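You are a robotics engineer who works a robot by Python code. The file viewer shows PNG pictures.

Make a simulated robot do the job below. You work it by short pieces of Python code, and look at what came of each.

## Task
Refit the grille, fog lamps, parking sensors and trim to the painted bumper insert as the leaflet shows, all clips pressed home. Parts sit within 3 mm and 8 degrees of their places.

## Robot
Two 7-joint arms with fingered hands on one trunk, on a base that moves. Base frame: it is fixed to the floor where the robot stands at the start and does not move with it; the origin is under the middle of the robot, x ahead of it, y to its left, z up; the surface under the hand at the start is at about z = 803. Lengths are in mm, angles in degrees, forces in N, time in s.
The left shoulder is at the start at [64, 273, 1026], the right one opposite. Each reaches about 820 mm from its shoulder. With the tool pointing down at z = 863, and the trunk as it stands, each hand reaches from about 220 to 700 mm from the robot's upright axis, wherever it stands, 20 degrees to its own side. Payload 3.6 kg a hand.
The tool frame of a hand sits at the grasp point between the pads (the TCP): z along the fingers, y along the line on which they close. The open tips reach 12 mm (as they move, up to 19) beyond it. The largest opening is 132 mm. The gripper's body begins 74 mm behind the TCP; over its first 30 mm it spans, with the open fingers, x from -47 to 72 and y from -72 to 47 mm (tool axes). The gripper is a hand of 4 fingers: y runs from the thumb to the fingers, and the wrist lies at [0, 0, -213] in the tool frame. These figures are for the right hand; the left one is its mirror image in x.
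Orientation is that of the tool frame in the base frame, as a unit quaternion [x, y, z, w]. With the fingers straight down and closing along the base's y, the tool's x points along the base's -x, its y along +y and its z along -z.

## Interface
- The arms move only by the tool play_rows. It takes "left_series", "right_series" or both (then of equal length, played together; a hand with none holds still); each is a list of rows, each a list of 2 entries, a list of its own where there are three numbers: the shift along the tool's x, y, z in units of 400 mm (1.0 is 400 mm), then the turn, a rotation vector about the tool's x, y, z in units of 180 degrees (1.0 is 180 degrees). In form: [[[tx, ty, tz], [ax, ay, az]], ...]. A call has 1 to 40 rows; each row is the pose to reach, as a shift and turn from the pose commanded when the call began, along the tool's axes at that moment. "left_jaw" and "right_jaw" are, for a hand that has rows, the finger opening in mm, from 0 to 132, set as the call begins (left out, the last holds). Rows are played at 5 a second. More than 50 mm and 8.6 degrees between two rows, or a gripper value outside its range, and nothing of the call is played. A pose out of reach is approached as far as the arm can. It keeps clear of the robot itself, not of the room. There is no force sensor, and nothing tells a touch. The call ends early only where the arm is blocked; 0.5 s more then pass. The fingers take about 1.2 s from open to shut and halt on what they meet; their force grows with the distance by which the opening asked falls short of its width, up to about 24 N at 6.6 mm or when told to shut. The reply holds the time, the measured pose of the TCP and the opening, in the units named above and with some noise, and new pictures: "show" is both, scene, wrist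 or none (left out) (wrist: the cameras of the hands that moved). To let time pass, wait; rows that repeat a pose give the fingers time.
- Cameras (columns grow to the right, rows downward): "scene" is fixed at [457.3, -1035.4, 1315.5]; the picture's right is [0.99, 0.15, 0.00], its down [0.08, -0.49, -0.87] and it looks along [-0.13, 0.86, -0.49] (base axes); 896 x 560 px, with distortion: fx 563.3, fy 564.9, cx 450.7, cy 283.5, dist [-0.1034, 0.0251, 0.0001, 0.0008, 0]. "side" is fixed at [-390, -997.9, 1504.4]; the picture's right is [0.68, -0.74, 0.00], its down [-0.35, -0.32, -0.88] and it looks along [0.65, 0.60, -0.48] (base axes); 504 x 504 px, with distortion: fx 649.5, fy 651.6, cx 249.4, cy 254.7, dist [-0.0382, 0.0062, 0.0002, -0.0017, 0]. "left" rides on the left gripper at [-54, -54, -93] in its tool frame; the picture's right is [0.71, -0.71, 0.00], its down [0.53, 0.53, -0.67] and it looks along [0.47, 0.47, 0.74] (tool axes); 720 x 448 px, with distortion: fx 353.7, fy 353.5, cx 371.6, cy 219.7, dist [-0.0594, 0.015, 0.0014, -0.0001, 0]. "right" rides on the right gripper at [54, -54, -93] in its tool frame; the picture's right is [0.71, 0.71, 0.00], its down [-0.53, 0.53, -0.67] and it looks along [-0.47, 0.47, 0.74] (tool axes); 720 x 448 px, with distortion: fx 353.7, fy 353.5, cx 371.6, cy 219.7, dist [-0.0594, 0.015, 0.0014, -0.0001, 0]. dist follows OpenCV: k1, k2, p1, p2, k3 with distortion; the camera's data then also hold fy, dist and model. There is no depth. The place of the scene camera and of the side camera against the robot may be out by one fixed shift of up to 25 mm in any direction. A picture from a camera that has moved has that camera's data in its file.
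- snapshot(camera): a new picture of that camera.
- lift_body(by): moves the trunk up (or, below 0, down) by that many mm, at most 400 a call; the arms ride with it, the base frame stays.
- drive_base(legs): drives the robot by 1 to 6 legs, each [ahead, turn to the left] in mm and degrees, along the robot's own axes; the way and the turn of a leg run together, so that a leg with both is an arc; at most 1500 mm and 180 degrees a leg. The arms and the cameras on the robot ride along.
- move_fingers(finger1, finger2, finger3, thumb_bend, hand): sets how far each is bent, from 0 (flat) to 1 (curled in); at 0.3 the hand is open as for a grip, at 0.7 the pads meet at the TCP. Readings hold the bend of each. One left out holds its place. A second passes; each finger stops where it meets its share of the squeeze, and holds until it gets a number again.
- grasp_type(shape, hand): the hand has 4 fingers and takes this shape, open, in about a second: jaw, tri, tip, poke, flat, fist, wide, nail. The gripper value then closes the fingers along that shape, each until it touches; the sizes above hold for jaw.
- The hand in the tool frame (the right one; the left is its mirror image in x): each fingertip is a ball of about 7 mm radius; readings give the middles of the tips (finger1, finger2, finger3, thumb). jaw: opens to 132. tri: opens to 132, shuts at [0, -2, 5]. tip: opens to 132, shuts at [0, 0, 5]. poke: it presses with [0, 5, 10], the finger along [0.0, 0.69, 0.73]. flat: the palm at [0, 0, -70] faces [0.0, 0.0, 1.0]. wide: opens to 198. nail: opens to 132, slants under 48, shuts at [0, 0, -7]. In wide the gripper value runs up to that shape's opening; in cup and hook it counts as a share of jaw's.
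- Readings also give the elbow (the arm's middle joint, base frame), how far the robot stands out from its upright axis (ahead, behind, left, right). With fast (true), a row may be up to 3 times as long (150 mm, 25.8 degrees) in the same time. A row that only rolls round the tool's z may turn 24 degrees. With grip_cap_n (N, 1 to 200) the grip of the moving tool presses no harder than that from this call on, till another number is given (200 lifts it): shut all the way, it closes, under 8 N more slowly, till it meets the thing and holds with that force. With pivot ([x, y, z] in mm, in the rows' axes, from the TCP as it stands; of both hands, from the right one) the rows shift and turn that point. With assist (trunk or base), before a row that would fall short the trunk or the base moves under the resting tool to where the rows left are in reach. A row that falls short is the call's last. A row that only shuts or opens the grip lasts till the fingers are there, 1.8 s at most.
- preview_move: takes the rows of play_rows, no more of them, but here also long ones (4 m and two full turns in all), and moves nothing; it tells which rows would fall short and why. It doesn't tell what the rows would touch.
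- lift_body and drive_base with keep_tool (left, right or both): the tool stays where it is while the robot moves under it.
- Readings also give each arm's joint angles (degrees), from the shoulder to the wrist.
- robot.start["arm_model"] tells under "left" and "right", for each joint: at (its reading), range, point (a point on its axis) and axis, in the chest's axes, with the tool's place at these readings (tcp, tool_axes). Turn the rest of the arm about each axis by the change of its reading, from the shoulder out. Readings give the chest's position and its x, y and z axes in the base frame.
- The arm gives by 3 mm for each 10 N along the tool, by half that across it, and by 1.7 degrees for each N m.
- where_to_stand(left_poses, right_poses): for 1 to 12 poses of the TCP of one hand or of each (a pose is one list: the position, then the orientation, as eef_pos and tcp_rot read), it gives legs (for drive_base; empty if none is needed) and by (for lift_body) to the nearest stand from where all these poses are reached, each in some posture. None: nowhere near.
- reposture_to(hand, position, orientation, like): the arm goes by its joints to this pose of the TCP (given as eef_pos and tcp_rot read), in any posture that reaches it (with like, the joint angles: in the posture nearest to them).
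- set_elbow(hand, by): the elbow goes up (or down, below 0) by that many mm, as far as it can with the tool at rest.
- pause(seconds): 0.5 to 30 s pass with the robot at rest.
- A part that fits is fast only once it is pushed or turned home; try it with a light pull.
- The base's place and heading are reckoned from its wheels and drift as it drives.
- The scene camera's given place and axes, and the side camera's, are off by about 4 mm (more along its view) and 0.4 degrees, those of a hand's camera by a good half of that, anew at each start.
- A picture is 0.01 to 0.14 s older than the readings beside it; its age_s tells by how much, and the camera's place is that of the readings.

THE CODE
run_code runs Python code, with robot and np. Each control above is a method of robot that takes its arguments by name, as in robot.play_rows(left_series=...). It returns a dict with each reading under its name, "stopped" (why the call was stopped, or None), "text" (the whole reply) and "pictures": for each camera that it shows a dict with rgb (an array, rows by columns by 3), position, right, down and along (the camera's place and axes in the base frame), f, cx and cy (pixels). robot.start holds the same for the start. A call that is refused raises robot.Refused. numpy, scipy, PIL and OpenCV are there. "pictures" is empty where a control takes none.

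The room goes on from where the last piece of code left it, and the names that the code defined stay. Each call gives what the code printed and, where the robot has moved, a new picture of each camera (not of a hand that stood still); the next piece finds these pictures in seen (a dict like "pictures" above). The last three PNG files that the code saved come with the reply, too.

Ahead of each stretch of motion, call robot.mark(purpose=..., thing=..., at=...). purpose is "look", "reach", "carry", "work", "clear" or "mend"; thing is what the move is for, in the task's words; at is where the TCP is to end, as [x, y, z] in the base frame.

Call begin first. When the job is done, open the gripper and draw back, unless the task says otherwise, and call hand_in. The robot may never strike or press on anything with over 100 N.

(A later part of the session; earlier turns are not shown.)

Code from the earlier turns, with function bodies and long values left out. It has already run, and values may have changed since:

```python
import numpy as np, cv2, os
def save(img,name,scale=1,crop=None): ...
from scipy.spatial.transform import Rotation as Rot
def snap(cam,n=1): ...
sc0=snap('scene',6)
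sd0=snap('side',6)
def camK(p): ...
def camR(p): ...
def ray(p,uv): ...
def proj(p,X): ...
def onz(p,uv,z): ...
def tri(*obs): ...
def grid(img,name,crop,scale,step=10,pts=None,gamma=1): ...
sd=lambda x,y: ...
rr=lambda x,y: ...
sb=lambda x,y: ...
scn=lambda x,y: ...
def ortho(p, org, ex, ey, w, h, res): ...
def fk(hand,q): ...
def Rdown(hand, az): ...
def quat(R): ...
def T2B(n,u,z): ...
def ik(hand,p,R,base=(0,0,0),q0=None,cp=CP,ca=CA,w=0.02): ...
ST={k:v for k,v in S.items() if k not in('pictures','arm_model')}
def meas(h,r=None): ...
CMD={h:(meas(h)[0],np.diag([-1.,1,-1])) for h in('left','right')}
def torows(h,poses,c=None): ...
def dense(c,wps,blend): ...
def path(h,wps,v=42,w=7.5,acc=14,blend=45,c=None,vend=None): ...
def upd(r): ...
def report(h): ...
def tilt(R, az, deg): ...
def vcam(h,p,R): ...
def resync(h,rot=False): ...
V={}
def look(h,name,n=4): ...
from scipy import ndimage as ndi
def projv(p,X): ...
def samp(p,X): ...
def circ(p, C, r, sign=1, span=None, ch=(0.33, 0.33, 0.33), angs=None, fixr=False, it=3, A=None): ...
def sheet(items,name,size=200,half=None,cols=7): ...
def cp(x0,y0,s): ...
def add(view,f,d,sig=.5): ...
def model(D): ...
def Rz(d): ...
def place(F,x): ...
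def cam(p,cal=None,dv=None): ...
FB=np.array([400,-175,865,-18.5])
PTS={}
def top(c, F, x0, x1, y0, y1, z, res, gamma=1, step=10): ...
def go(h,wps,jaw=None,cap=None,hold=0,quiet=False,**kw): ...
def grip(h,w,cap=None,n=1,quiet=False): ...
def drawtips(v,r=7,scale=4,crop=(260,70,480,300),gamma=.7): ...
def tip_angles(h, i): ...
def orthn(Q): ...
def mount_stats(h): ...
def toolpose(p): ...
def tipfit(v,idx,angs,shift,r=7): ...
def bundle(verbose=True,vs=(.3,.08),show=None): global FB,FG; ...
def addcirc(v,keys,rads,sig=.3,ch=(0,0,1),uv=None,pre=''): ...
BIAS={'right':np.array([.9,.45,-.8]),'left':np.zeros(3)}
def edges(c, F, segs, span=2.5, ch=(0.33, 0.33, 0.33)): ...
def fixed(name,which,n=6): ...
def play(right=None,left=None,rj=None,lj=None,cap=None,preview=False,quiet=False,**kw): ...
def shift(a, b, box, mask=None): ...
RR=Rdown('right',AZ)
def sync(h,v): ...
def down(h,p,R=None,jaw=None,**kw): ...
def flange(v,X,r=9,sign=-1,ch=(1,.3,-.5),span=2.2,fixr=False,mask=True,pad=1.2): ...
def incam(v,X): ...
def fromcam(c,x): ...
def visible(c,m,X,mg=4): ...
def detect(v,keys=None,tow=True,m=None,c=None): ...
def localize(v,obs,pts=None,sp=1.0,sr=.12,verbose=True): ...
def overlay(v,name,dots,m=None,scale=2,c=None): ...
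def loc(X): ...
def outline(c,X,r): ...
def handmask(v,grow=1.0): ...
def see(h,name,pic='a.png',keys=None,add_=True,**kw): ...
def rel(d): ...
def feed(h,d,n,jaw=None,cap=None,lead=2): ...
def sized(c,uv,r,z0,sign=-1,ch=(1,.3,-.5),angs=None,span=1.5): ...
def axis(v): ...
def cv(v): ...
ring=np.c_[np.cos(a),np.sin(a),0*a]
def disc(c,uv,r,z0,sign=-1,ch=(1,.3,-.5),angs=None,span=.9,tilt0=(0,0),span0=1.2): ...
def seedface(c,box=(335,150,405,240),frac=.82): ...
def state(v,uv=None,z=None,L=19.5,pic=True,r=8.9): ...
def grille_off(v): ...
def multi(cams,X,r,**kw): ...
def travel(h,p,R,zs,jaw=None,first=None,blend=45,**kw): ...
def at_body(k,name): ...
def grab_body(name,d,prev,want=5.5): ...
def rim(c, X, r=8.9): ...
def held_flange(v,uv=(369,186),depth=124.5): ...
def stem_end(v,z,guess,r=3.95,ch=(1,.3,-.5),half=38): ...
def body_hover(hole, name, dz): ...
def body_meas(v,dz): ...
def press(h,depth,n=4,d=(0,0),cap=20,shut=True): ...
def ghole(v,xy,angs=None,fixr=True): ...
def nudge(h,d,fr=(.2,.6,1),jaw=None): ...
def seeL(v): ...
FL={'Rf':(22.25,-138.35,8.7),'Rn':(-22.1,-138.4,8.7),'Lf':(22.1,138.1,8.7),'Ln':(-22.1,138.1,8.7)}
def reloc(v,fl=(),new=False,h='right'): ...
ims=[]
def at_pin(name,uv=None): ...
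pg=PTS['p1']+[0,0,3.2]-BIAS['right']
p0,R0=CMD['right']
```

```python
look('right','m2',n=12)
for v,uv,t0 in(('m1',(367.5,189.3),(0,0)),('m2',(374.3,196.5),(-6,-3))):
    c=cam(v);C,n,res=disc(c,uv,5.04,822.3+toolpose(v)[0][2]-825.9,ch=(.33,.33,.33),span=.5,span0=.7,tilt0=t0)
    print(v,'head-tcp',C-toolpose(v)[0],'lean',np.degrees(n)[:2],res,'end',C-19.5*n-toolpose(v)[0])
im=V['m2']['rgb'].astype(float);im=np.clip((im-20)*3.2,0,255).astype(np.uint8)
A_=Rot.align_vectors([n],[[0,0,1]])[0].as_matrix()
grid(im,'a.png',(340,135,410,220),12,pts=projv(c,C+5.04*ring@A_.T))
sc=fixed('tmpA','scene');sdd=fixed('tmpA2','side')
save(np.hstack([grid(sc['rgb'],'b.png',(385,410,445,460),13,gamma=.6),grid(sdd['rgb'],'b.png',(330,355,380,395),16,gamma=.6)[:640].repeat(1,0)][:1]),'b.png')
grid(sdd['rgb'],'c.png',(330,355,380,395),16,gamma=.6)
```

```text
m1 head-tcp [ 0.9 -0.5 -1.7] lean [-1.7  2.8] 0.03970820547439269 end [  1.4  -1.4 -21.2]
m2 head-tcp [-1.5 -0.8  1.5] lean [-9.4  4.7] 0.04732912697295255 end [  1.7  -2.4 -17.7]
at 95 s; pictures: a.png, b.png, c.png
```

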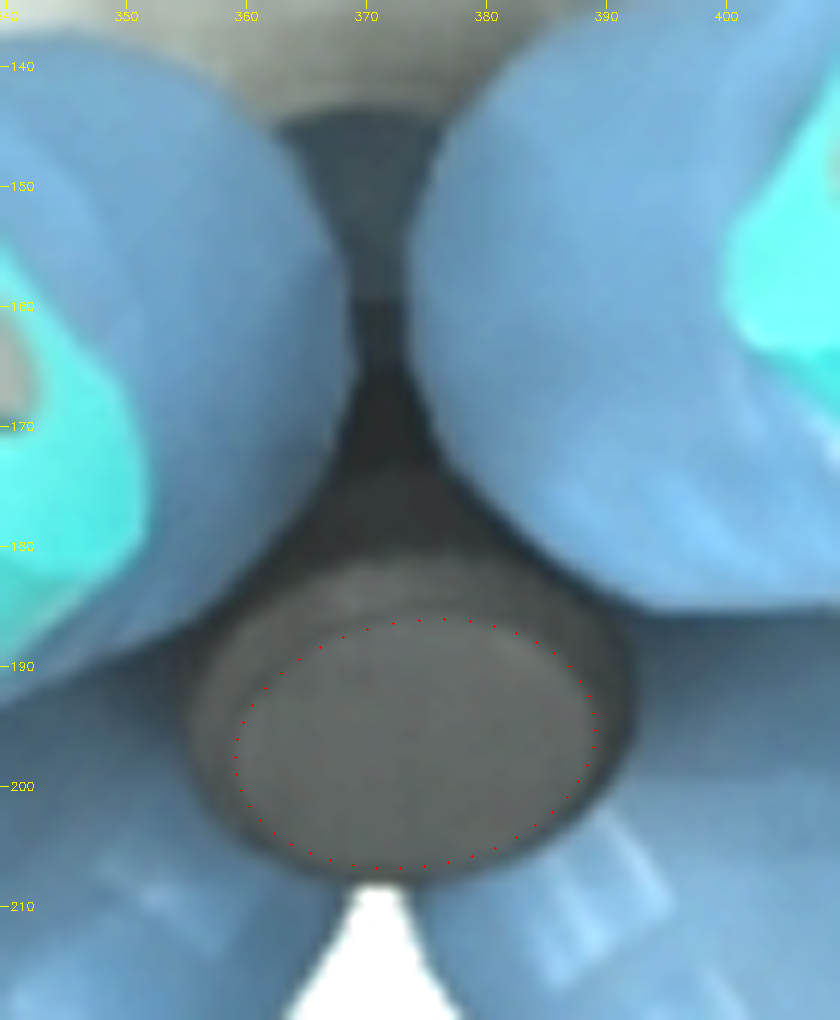

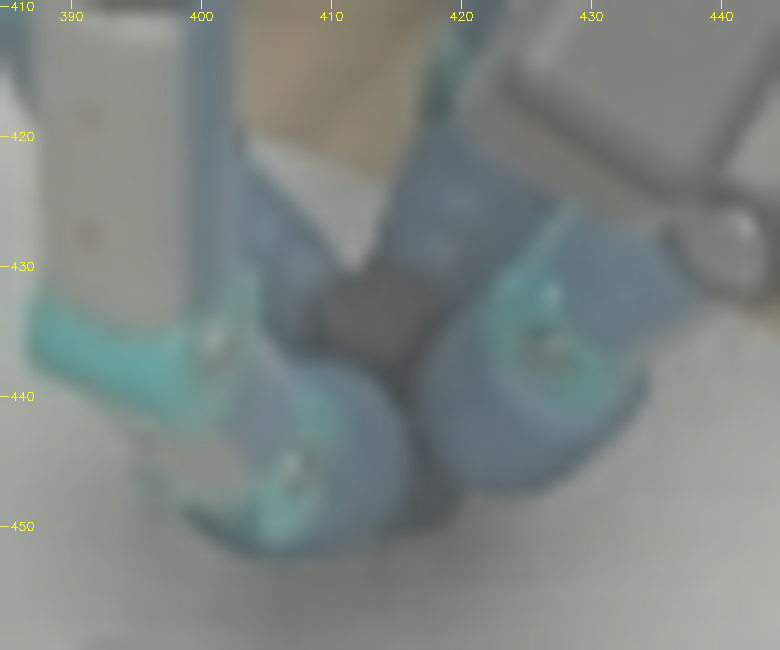

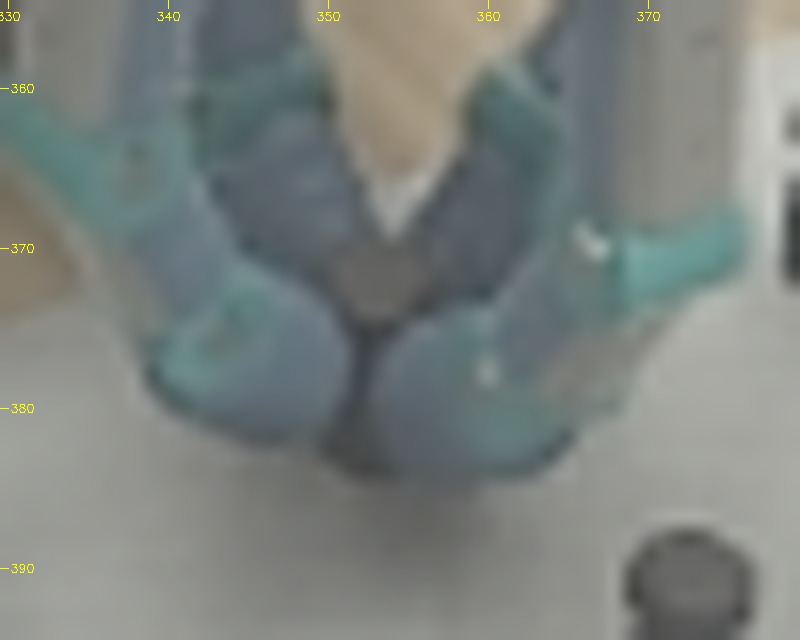

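```python
def topface(c,X,r=5.04): return circ(c,X,r,sign=-1,span=1.0,it=5)
c=cv('h1');C,r_=topface(c,onz(c,(239.5,39.5),822.3));uv2=projv(c,C)[0]
for z in(821,822,823,824,825):
    X=onz(c,uv2,z);out=[]
    for cc in(cam('sc0'),cam('sd0')):
        o=np.vstack([outline(cc,X,5.04),outline(cc,X-[0,0,1.2],6.5),outline(cc,X-[0,0,5],6.5)]);out.append([round(v,1) for v in(o[:,0].min(),o[:,0].max(),o[:,1].min())])
    print(z,X,round(r_*(c['position'][2]-z)/(c['position'][2]-822.3),2),out)
for cc,u,v0 in((sc0,392,455),(sd0,372.5,384)):
    I=cc['rgb'].astype(float).mean(2);col=ndi.map_coordinates(I,[np.arange(v0,v0+8,.1),np.full(80,u)],order=1);lin=(col/255)**2.2;mid=(lin[:10].mean()+lin[-12:].mean())/2
    print('top edge',v0+.1*np.argmax(lin<mid),v0+.1*np.argmax(col<(col[:10].mean()+col[-12:].mean())/2))
# second check: the same head from two heights with the flanges as references
def loc_tray(v,keys):
    c=cam(v);ob=[]
    for k in keys:
        C,r_=circ(c,PTS[k],8.9,sign=-1,ch=(1,.3,-.5),span=2.5,it=4);ob.append((k,projv(c,C)[0],.3))
    return localize(v,ob,pts=PTS)
c2=loc_tray('h2',['b4','b1']);C2_,r2=topface(c2,PTS['p2']+[-1,0,1]);print(tri((c,uv2),(c2,projv(c2,C2_)[0])),r_,r2)
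```

```text
821 [ 329.9 -602.6  821. ] 5.12 [[np.float64(386.8), np.float64(398.6), np.float64(460.4)], [np.float64(368.0), np.float64(376.5), np.float64(388.8)]]
822 [ 329.7 -603.   822. ] 5.08 [[np.float64(386.4), np.float64(398.3), np.float64(460.0)], [np.float64(368.2), np.float64(376.7), np.float64(388.5)]]
823 [ 329.5 -603.4  823. ] 5.04 [[np.float64(386.1), np.float64(398.0), np.float64(459.6)], [np.float64(368.4), np.float64(376.9), np.float64(388.1)]]
824 [ 329.3 -603.8  824. ] 5.0 [[np.float64(385.8), np.float64(397.7), np.float64(459.2)], [np.float64(368.6), np.float64(377.1), np.float64(387.8)]]
825 [ 329.1 -604.1  825. ] 4.96 [[np.float64(385.5), np.float64(397.4), np.float64(458.8)], [np.float64(368.8), np.float64(377.3), np.float64(387.5)]]
top edge 459.4 459.5
top edge 387.5 387.5
h2 dv [-0.23, -0.83, -0.13] [0.0, 0.01, 0.01] {'b4': [0.0, -0.0], 'b1': [-0.0, 0.0]}
(array([ 329.4, -603.6,  823.5]), [array([-0.1, -0.1]), array([0.1, 0.1])]) 5.071982354370153 5.04130182214134
at 95 s; pictures: none, as the robot has not moved
```

```python
for k in('p1','p2','p3','p4'): PTS[k][2]=823.7
def at_pin(name,uv=None):
    look('right',name,n=8);c=cam(name);tp=(toolpose(name)[0][2]+meas('right')[0][2])/2;z=823.7+toolpose(name)[0][2]-tp
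    if uv is None:
        I=c['rgb'].astype(float);g=(I.mean(2)>45)&(I.mean(2)<100)&(abs(I[...,2]-I[...,0])<9);g[:150]=0;g[235:]=0;g[:,:335]=0;g[:,405:]=0
        dt=ndi.distance_transform_edt(ndi.binary_opening(g,iterations=2));y,x=np.unravel_index(dt.argmax(),dt.shape);uv=(x,y)
    C,r_=circ(c,onz(c,uv,z),5.0,sign=-1,span=1.0,it=5);d=C-toolpose(name)[0]
    C2,n,res=disc(c,projv(c,C)[0],5.0,z,ch=(.33,.33,.33),span=.5,span0=.7)
    print('head-tcp',np.round(d,2).tolist(),'r',round(r_,2),'px',projv(c,C)[0],round(circ.res,3),'| by size',C2-toolpose(name)[0],'lean',np.degrees(n)[:2])
    grid(c['rgb'],'b.png',(310,120,430,240),6,pts=outline(c,C,r_)[::3],gamma=.6);return d
robot.mark(purpose='mend',thing='clip pin 1',at=(CMD['right'][0]+[.4,-1.1,2.5]).tolist())
feed('right',(.4,-1.1,2.5),2,jaw=24)
d=at_pin('m3')
```

```text
right: t=95.5 pos [ 346.2 -556.9  827.7] err [0.7 1.  0.3] rot err [0.16, -0.03, 0.04] w 19.9 q [90.0, 115.0, -94.0, 109.0, -75.0, 76.0, 28.0]
head-tcp [-2.19, -0.91, -4.11] r 4.72 px [376.  187.3] 0.046 | by size [-1.3 -1.9 -2. ] lean [-9.8 -1. ]
at 95 s; pictures: scene, right, side, b.png
```

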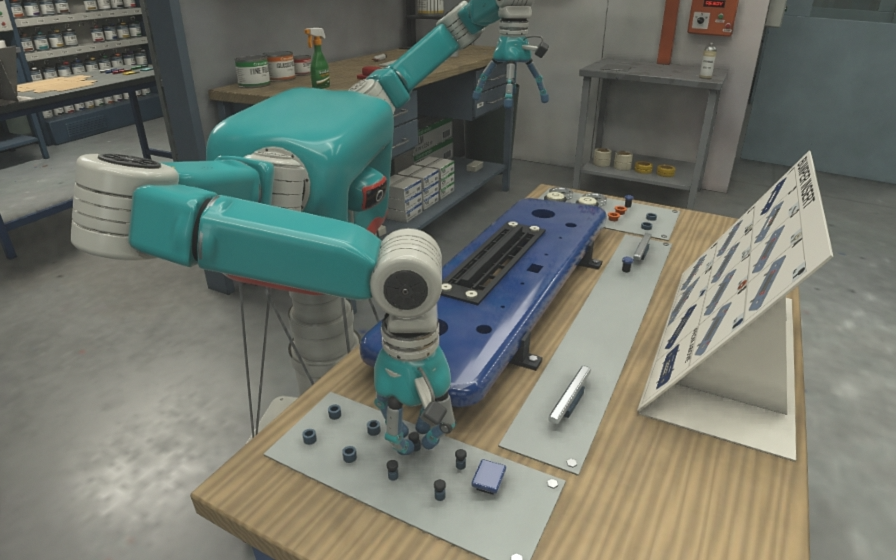

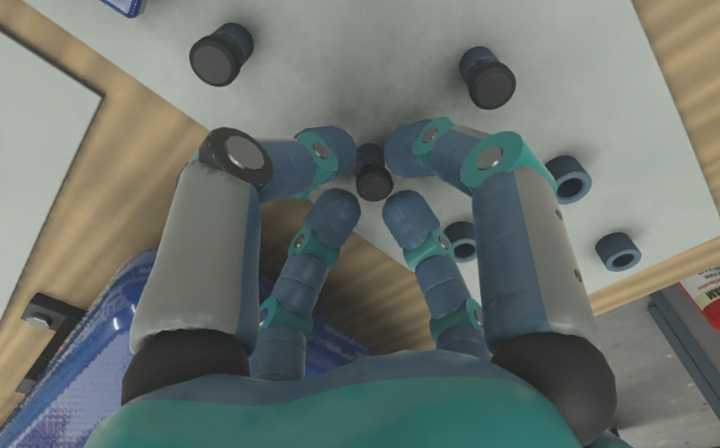

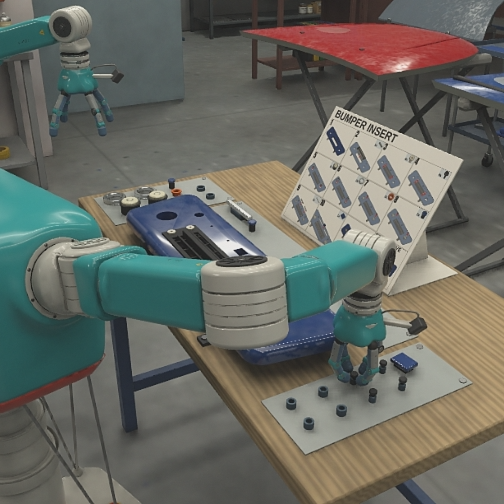

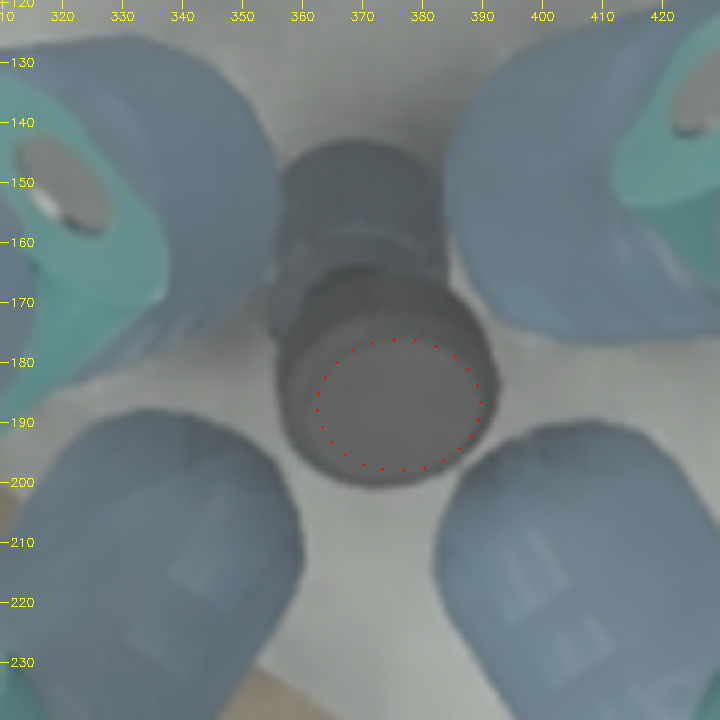

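```python
feed('right',(1.2,-.6,1.0),1,lead=1)
grip('right',0,cap=3)
look('right','m4',n=10);print(ST['right_fingertips'])
def bright(v,name,crop=(340,135,410,220),pts=None,g=3.0,scale=11,o=15):
    im=np.clip((V[v]['rgb'].astype(float)-o)*g,0,255).astype(np.uint8);return grid(im,name,crop,scale,pts=pts)
bright('m4','b.png')
```

```text
right: t=96.1 pos [ 347.4 -557.8  828.9] err [0.7 0.7 0.5] rot err [0.16, -0.03, 0.04] w 23.4 q [90.0, 115.0, -94.0, 109.0, -75.0, 76.0, 28.0]
right: t=97.2 pos [ 347.3 -557.8  828.6] err [0.6 0.7 0.2] rot err [0.09, 0.07, 0.04] w 8.7 q [90.0, 115.0, -94.0, 109.0, -75.0, 76.0, 28.0]
[[11.2, 0.6, 6.0], [0.5, 10.9, 6.0], [-10.9, -0.3, 5.0], [-0.6, -11.1, 4.8]]
at 97 s; pictures: scene, right, side, b.png
```

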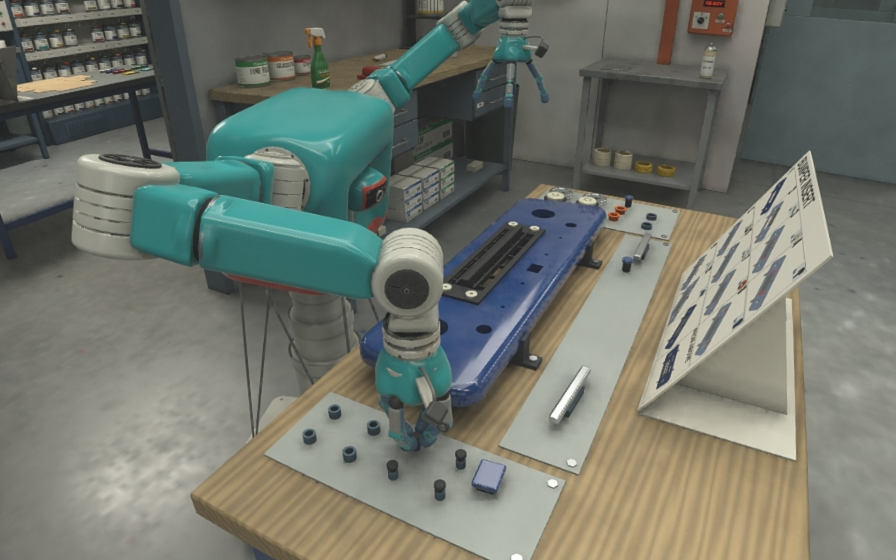

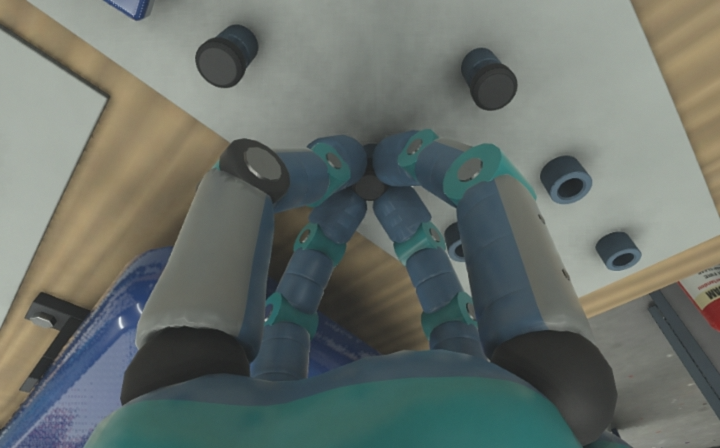

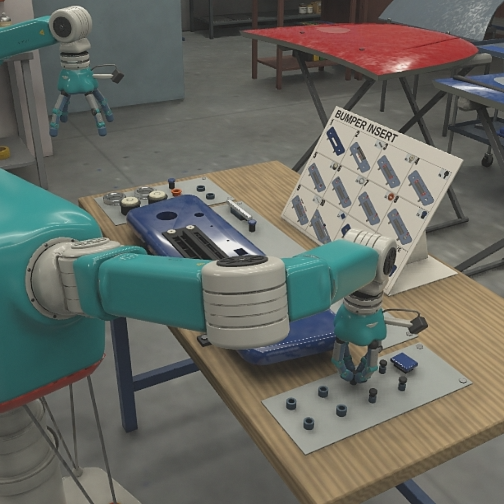

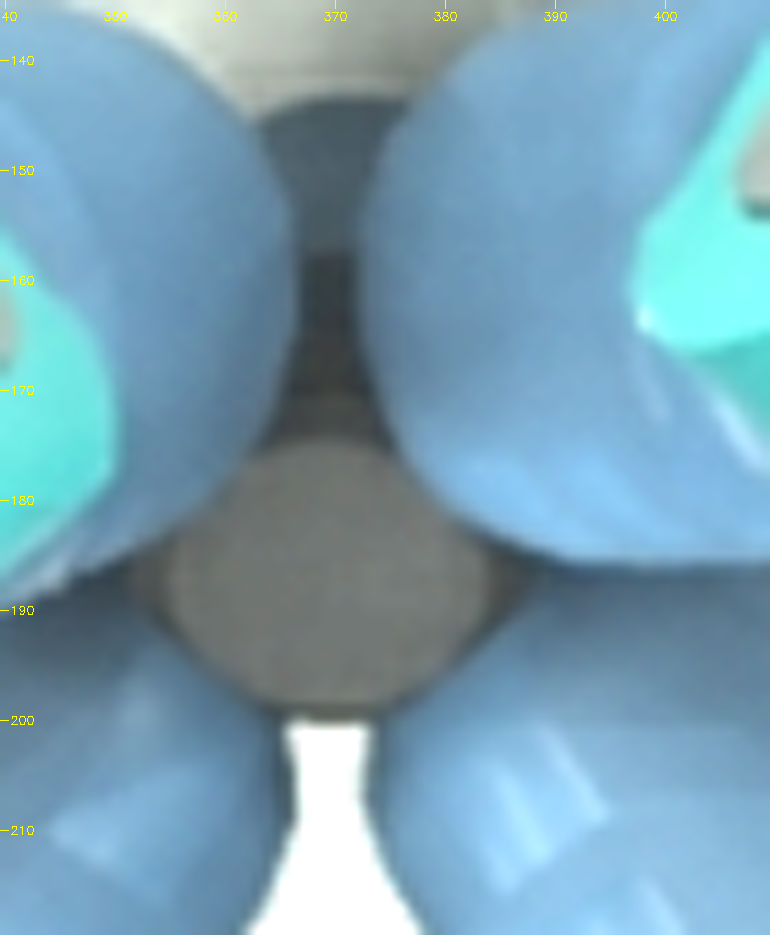

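```python
def head(v,dz=5.0,uv=(369.3,186.7)):
    c=cv(v);A=axis(v);C,n,res=disc(c,uv,5.0,A[2]-dz,ch=(.33,.33,.33),span=.5,span0=.8)
    C0=onz(c,projv(c,C)[0],A[2]-dz);print(v,'head-axis',Rz(FB[3]).T@(C0-A),'by size',Rz(FB[3]).T@(C-A),'lean',np.degrees(Rz(FB[3]).T@n)[:2],round(res,3));return C0,n
head('m4')
def pin_hover(k,name,BBk,dz=5.0,gap=3.5):
    p=place(FB,(FL[k][0],FL[k][1],8.7+gap+21+dz))-BBk
    robot.mark(purpose='carry',thing=name,at=p.tolist())
    travel('right',p,RR,918,first=(3,10,22),blend=35)
pin_hover('Rf','clip pin 1',np.array([.2,1.6,1.6]))
look('right','m5',n=10);c=reloc('m5');C,n=head('m5');print('axis',loc(axis('m5')))
bright('m5','b.png',crop=(345,130,395,205),g=1.8,o=10,scale=14,pts=np.vstack([outline(c,C-21*n,2.0)[::6],outline(c,place(FB,FL['Rf']),3.1)[::3]]))
```

```text
m4 head-axis [-0.5  0.4 -5. ] by size [-0.4  0.4 -4.9] lean [ 1.1 -2.5] 0.069
right: t=100.4 pos [ 379.1 -296.2  896.3] err [-0.6  1.1  1. ] rot err [0.09, 0.07, -0.21] w 9.7 q [102.0, 86.0, -79.0, 126.0, -70.0, 87.0, 80.0]
m5 dv [-0.33, 0.04, -0.09] [0.01, 0.07, -0.07] {'trimR1': [0.1, 0.1], 'trimR2': [-0.0, 0.1], 'trimL1': [-0.1, -0.2], 'trimL2': [-0.0, 0.1], 'sensL': [0.0, -0.0], 'fogR': [-0.1, -0.5], 'fogL': [-0.1, 0.1], 'tLf': [0.1, -0.2], 'tRf': [-0.0, 0.2], 'tLn': [0.1, -0.1], 'tRn': [0.0, 0.2]}
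m5 head-axis [-0.9  0.6 -5. ] by size [-0.2 -0.1 -3.8] lean [ 0.8 -0.1] 0.063
axis [  21.6 -138.3   37.7]
at 100 s; pictures: scene, right, side, b.png
```

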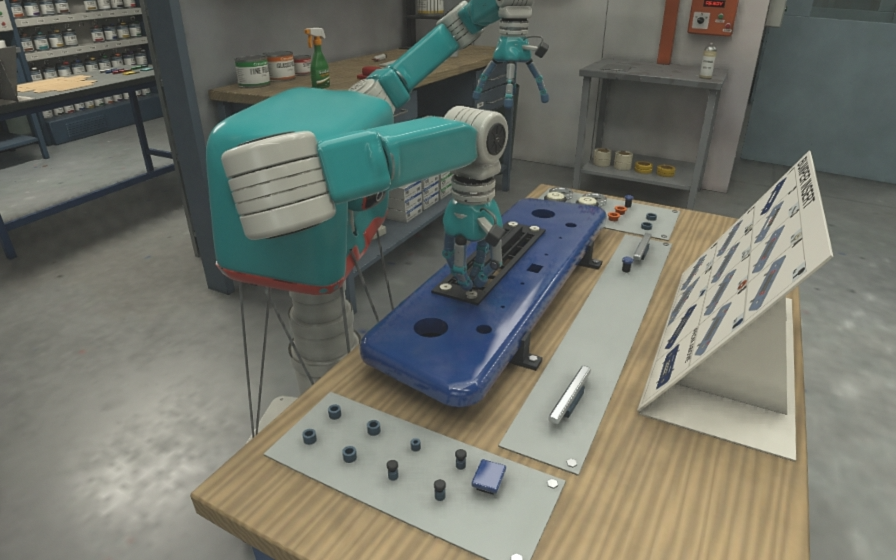

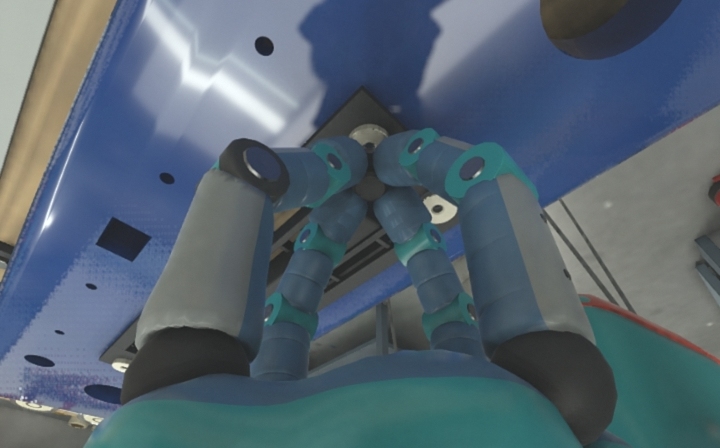

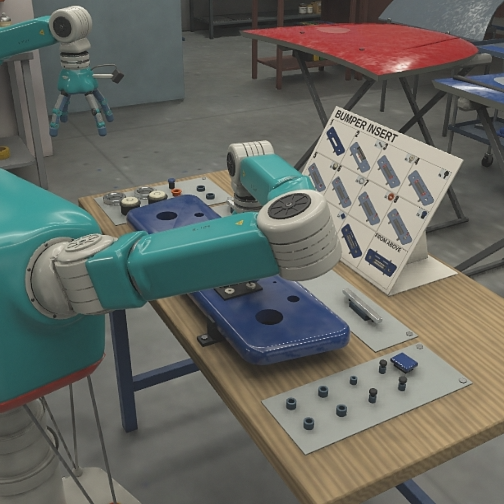

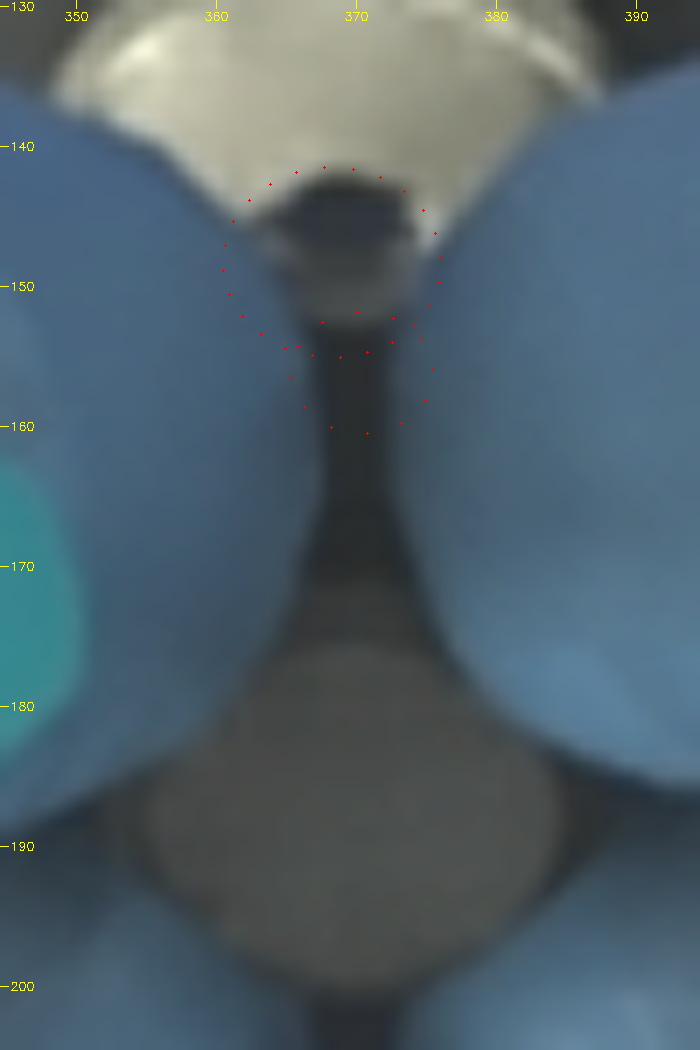

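```python
A=axis('m5');E=np.array([20.6,-137.7,12.0]);off=E-loc(A)
d=np.array([22.2,-138.4,6.3])-E
robot.mark(purpose='carry',thing='clip pin 1',at=(CMD['right'][0]+rel(d)).tolist())
nudge('right',d,fr=(.1,.35,.7,1))
look('right','m6',n=10);c=reloc('m6');C,n=head('m6');print('tip',loc(axis('m6'))+off,ST['right_fingertips'])
bright('m6','b.png',crop=(345,130,395,205),g=1.8,o=10,scale=11,pts=np.vstack([outline(c,C-21*n,2.0)[::6],outline(c,place(FB,FL['Rf']),3.1)[::3]]))
```

```text
right: t=101.7 pos [ 381.7 -296.6  891.5] err [0.8 1.9 1.9] rot err [0.25, 0.04, -0.21] w 9.7 q [101.0, 86.0, -80.0, 126.0, -71.0, 86.0, 79.0]
m6 dv [0.8, 0.88, 0.03] [0.03, -0.02, -0.01] {'trimR1': [0.1, 0.1], 'trimR2': [-0.1, 0.1], 'trimL1': [0.0, -0.1], 'trimL2': [-0.1, -0.0], 'sensL': [0.0, -0.0], 'fogR': [-0.1, -0.4], 'tLf': [0.1, -0.2], 'tRf': [-0.1, 0.1], 'tLn': [0.2, -0.1], 'tRn': [-0.0, 0.2]}
m6 head-axis [-1.   0.6 -5. ] by size [-0.6  0.2 -4.2] lean [-1.5 -1.6] 0.06
tip [  22.9 -138.2    6.5] [[11.6, -0.3, 4.7], [0.2, 11.3, 5.5], [-10.9, -0.3, 5.0], [-0.6, -11.1, 4.8]]
at 102 s; pictures: scene, right, side, b.png
```

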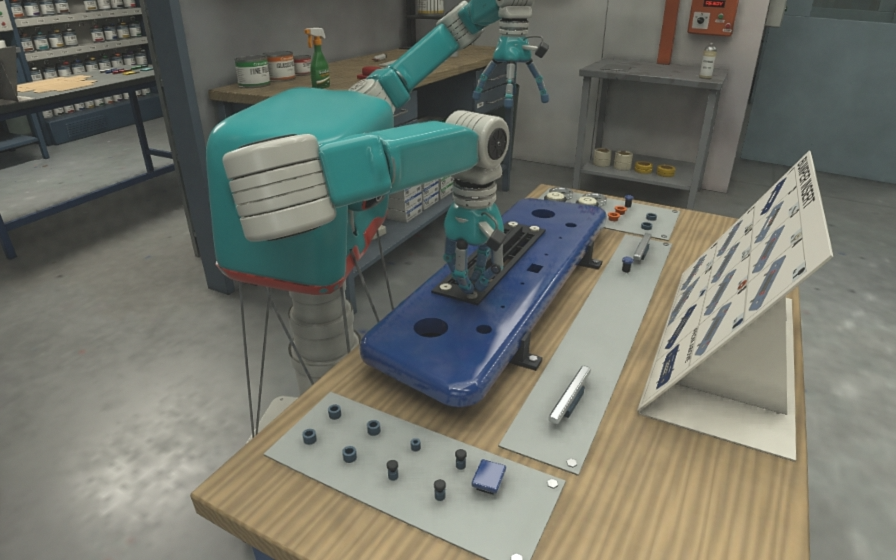

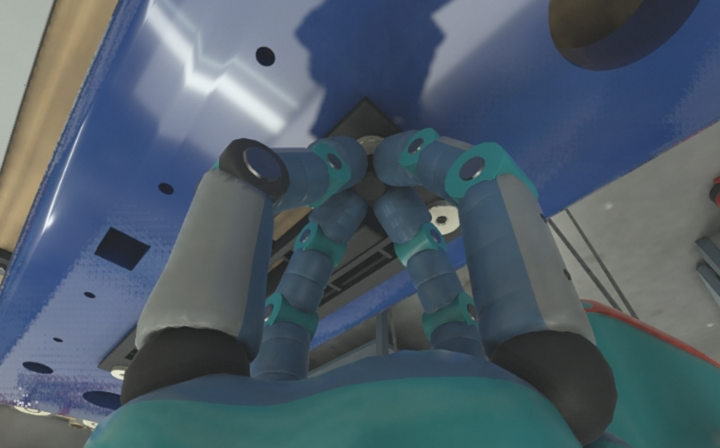

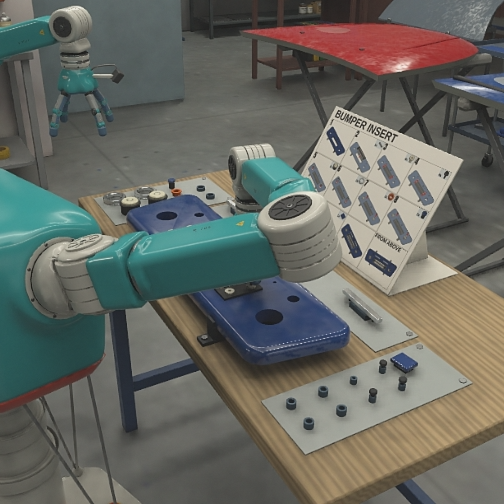

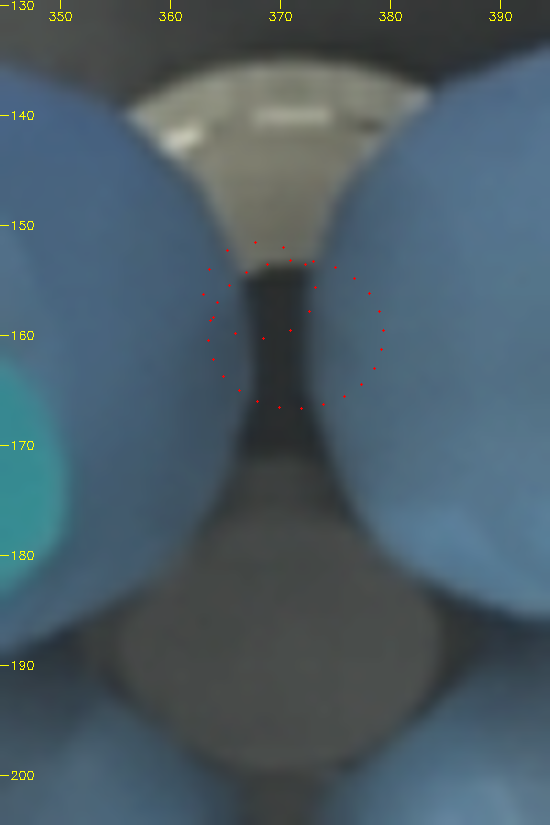

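```python
nudge('right',(-.5,-.1,-4),fr=(.5,1))
grip('right',22)
look('right','m7',n=10);c=reloc('m7');print('axis',loc(axis('m7')),ST['right_fingertips'])
for z in(14,18,22,26):print(z,projv(c,place(FB,(22.25,-138.35,z)))[0])
bright('m7','b.png',crop=(335,130,405,215),g=1.8,o=10,scale=10)
```

```text
right: t=102.3 pos [ 380.1 -297.8  888.2] err [-0.3  0.6  2.6] rot err [0.13, -0.19, -0.21] w 9.7 q [101.0, 86.0, -80.0, 126.0, -71.0, 86.0, 79.0]
right: t=103.4 pos [ 381.  -297.1  887.1] err [0.6 1.3 1.5] rot err [0.16, -0.03, -0.05] w 20.9 q [101.0, 86.0, -80.0, 126.0, -72.0, 86.0, 79.0]
m7 dv [0.06, 0.89, -0.39] [0.05, 0.03, -0.02] {'trimR1': [0.1, 0.1], 'trimR2': [-0.1, 0.1], 'trimL1': [0.0, -0.1], 'trimL2': [-0.2, -0.1], 'sensL': [0.0, -0.1], 'fogR': [-0.1, -0.7], 'tLf': [0.1, -0.1], 'tRf': [-0.0, 0.1], 'tLn': [0.2, -0.1], 'tRn': [0.0, 0.2]}
axis [  23.4 -139.4   28.1] [[18.0, -0.3, 5.9], [-0.3, 17.4, 6.8], [-16.1, 0.0, 5.3], [-0.1, -16.6, 5.5]]
14 [369.5 174. ]
18 [369.4 180.3]
22 [369.4 187. ]
26 [369.3 194. ]
at 103 s; pictures: scene, right, side, b.png
```

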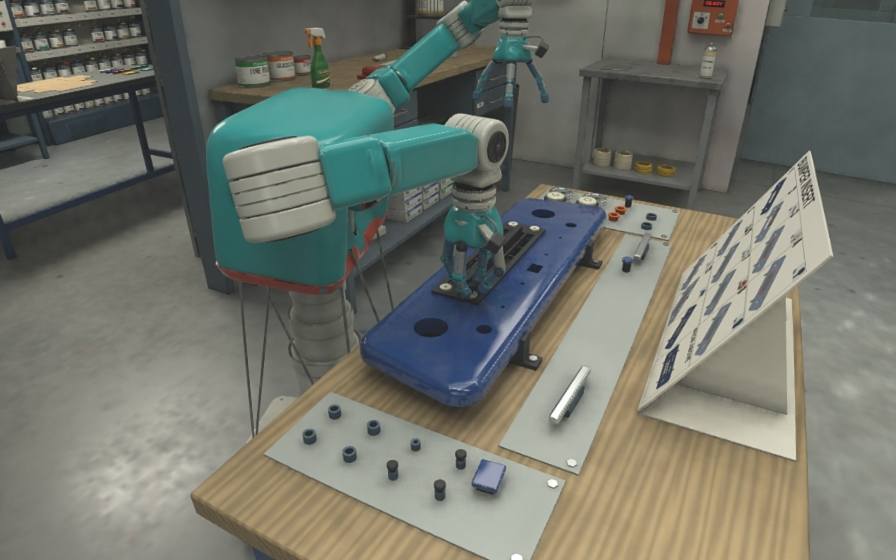

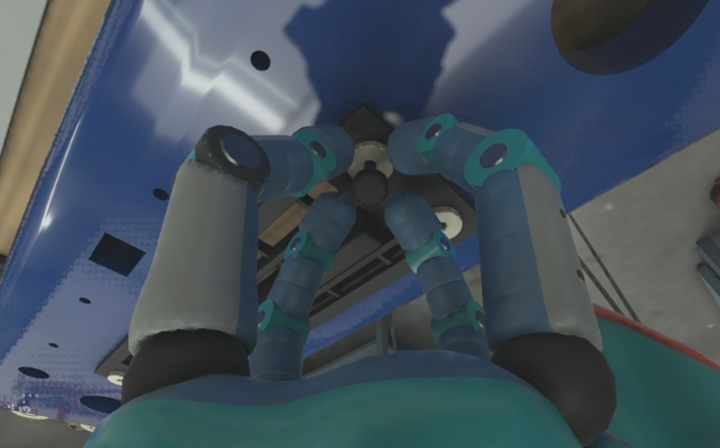

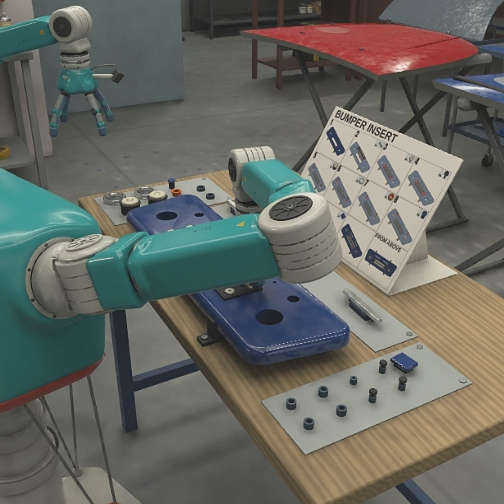

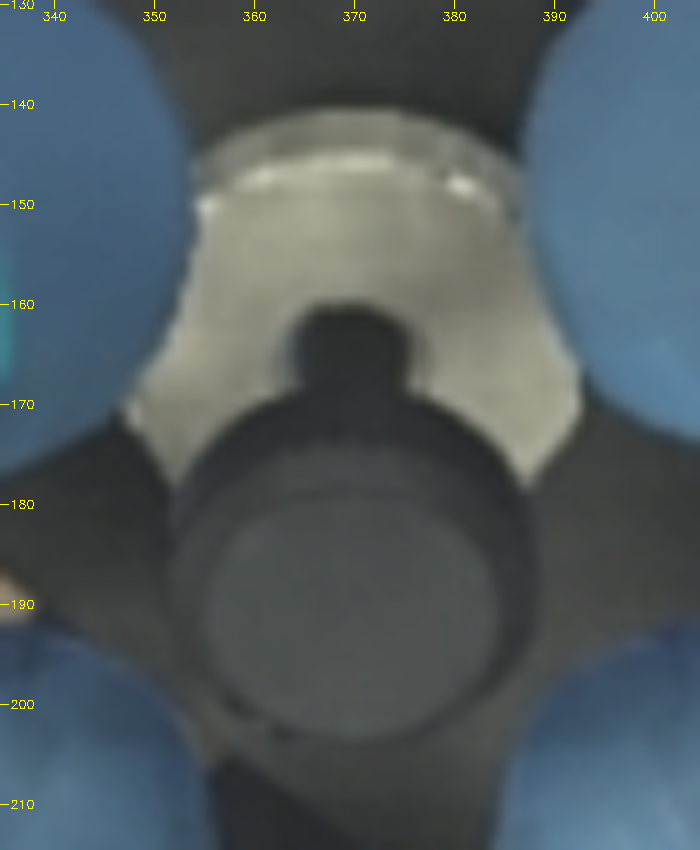

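```python
def pin_press(k,v,name,extra=12):
    a=loc(axis(v));d=np.array([FL[k][0],FL[k][1]-.4,41.])-a
    robot.mark(purpose='work',thing=name,at=place(FB,(FL[k][0],FL[k][1],27.6)).tolist())
    nudge('right',d,fr=(.6,1))
    press('right',13.4+extra,n=6)
pin_press('Rf','m7','clip pin 1')
c=reloc('m8',new=True);print('axis',loc(axis('m8')),ST['right_fingertips'])
bright('m8','b.png',crop=(335,120,405,205),g=1.8,o=10,scale=8)
```

```text
right: t=104.2 pos [ 379.3 -296.9  901.4] err [-0.3  0.5  2.9] rot err [0.16, -0.03, -0.05] w 21.3 q [102.0, 86.0, -79.0, 125.0, -70.0, 88.0, 79.0]
right: t=106.6 pos [ 377.5 -296.3  886.3] err [-2.1  1.1 13.2] rot err [0.08, -0.51, -0.21] w 0.3 q [102.0, 86.0, -82.0, 126.0, -72.0, 85.0, 80.0]
m8 dv [-0.27, 0.29, -1.08] [0.08, 0.05, -0.01] {'trimR1': [0.1, 0.2], 'trimR2': [-0.1, 0.1], 'trimL1': [-0.0, -0.2], 'trimL2': [-0.1, -0.0], 'sensL': [-0.1, -0.1], 'fogR': [-0.1, -1.2], 'fogL': [0.3, 0.1], 'tLf': [0.1, -0.0], 'tRf': [0.1, 0.1], 'tLn': [0.1, 0.0], 'tRn': [0.0, 0.1]}
axis [  21.3 -138.1   27.6] [[8.4, 0.1, 6.2], [0.3, 5.4, 6.0], [-6.1, 0.5, 6.1], [-0.1, -3.2, 4.1]]
at 107 s; pictures: scene, right, side, b.png
```

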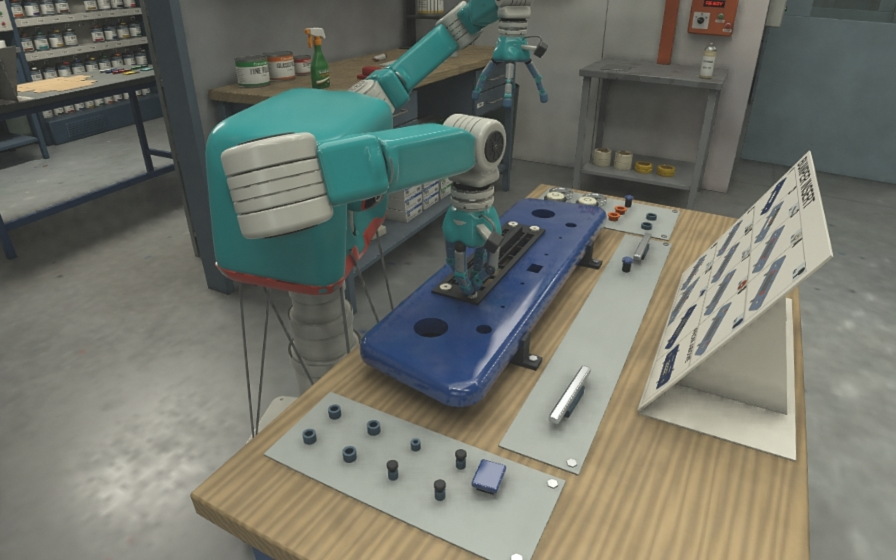

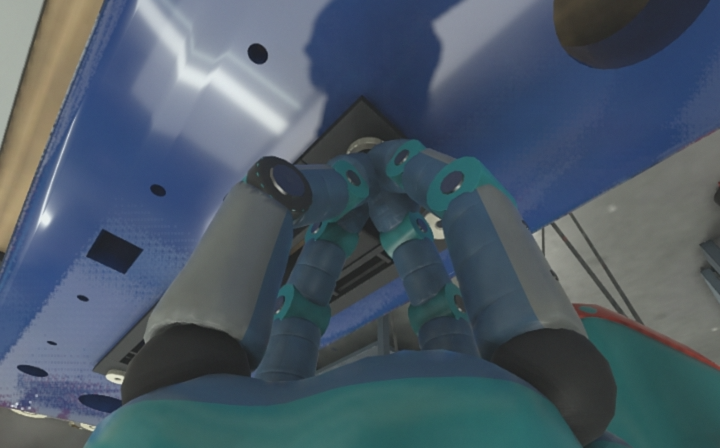

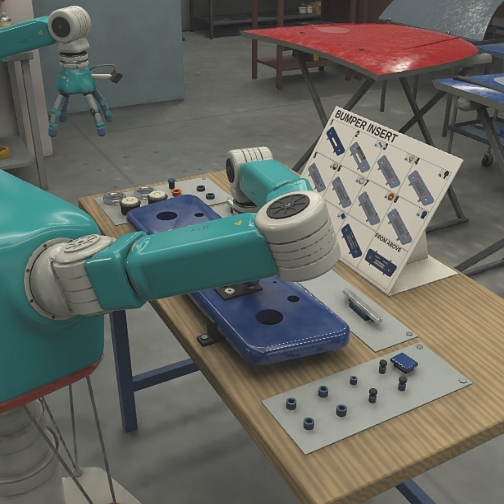

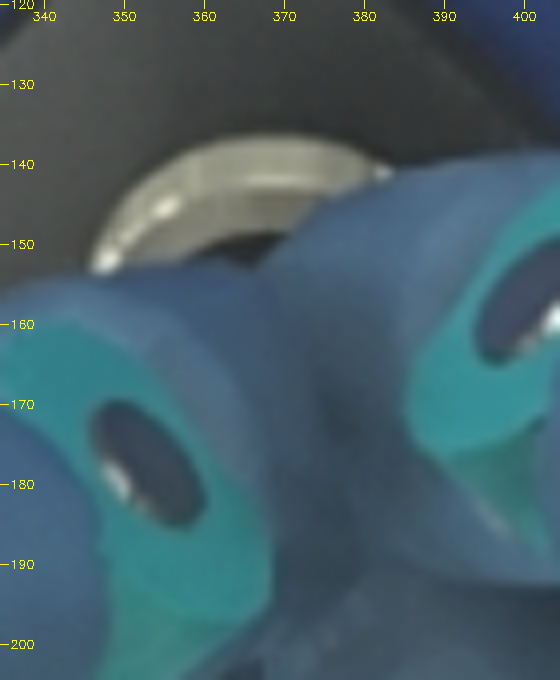

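```python
print(V['m1']['pose'][0]-PTS['p1'])
p=PTS['p2']+[0,0,5.0]-BIAS['right']
robot.mark(purpose='reach',thing='black pin 2',at=p.tolist())
travel('right',p,RR,910,jaw=28,first=(28,40),v=47)
d=at_pin('n1')
```

```text
[-0.8  0.4  2.1]
right: t=109.8 pos [ 327.9 -602.9  828.7] err [-0.6  1.8  0.6] rot err [0.23, -0.12, -0.05] w 27.6 q [89.0, 118.0, -96.0, 103.0, -74.0, 76.0, 19.0]
head-tcp [0.73, -0.77, -4.18] r 4.92 px [368.2 184.4] 0.043 | by size [ 1.2 -1.7 -2.8] lean [-2.   4.2]
at 110 s; pictures: scene, right, side, b.png
```

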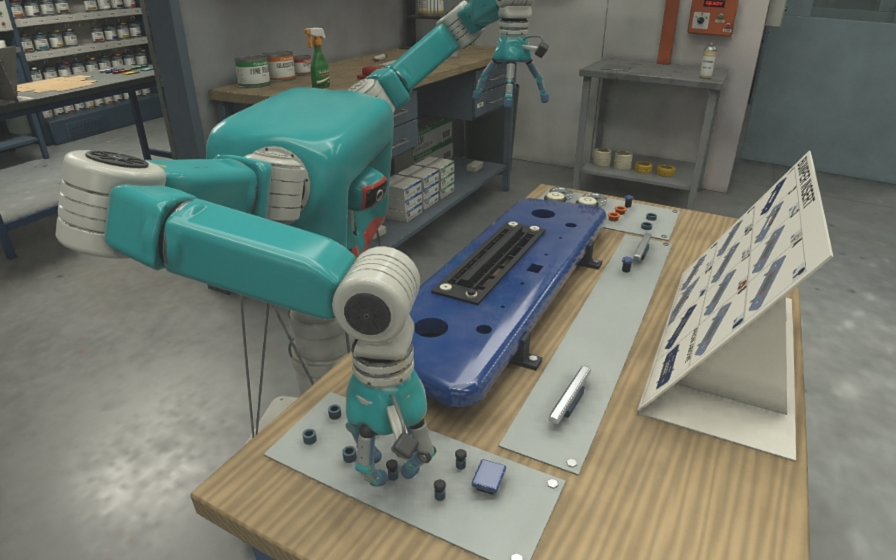

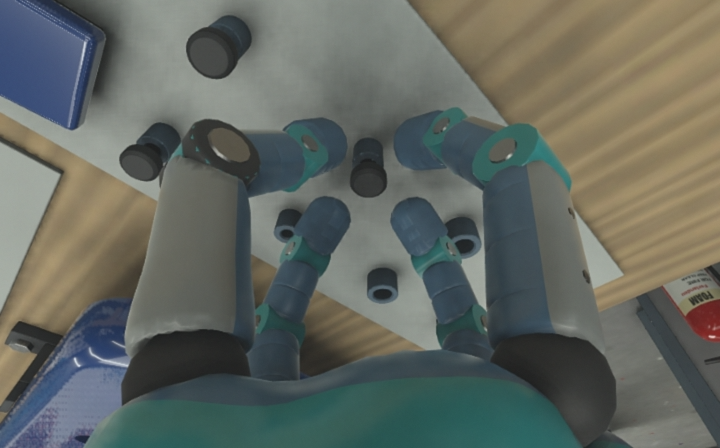

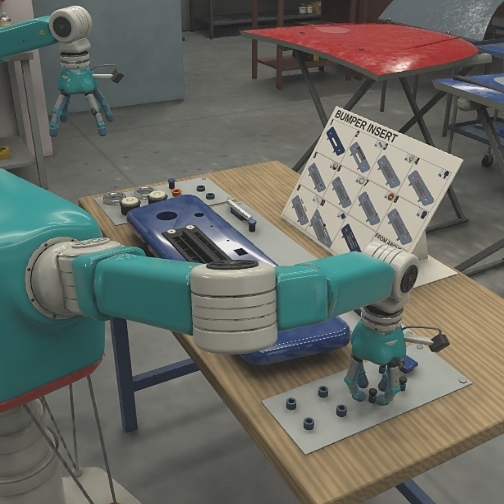

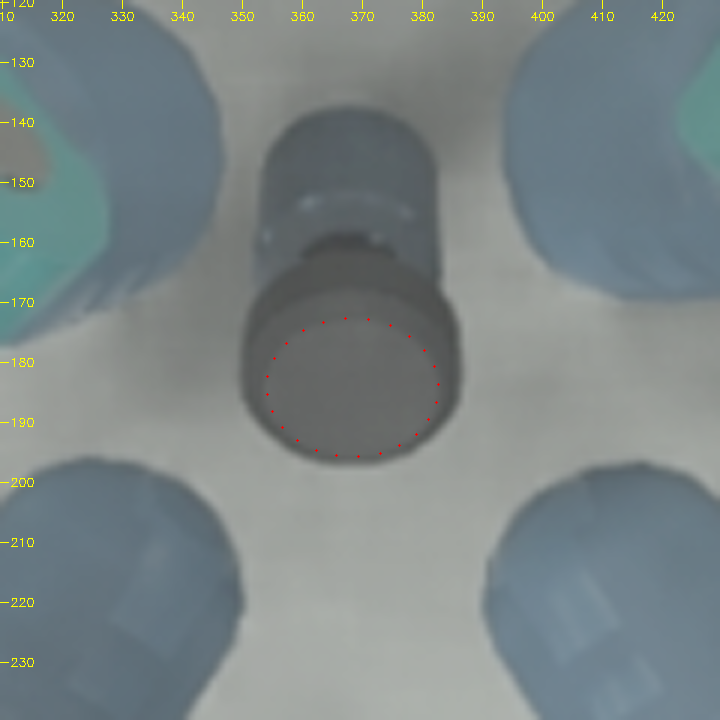

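```python
grip('right',0,cap=3)
print(ST['right_fingertips'])
d=at_pin('n2')
```

```text
right: t=111.1 pos [ 328.2 -603.3  829. ] err [-0.3  1.4  0.9] rot err [0.23, -0.12, -0.05] w 8.9 q [89.0, 118.0, -96.0, 103.0, -74.0, 76.0, 19.0]
[[11.0, 0.3, 5.4], [0.1, 11.1, 4.7], [-10.7, -0.4, 5.9], [-0.4, -10.9, 4.7]]
head-tcp [-0.77, -0.04, -4.48] r 4.85 px [371.2 187. ] 0.078 | by size [-0.3 -1.  -3.4] lean [-6.5  3.9]
at 111 s; pictures: scene, right, side, b.png
```

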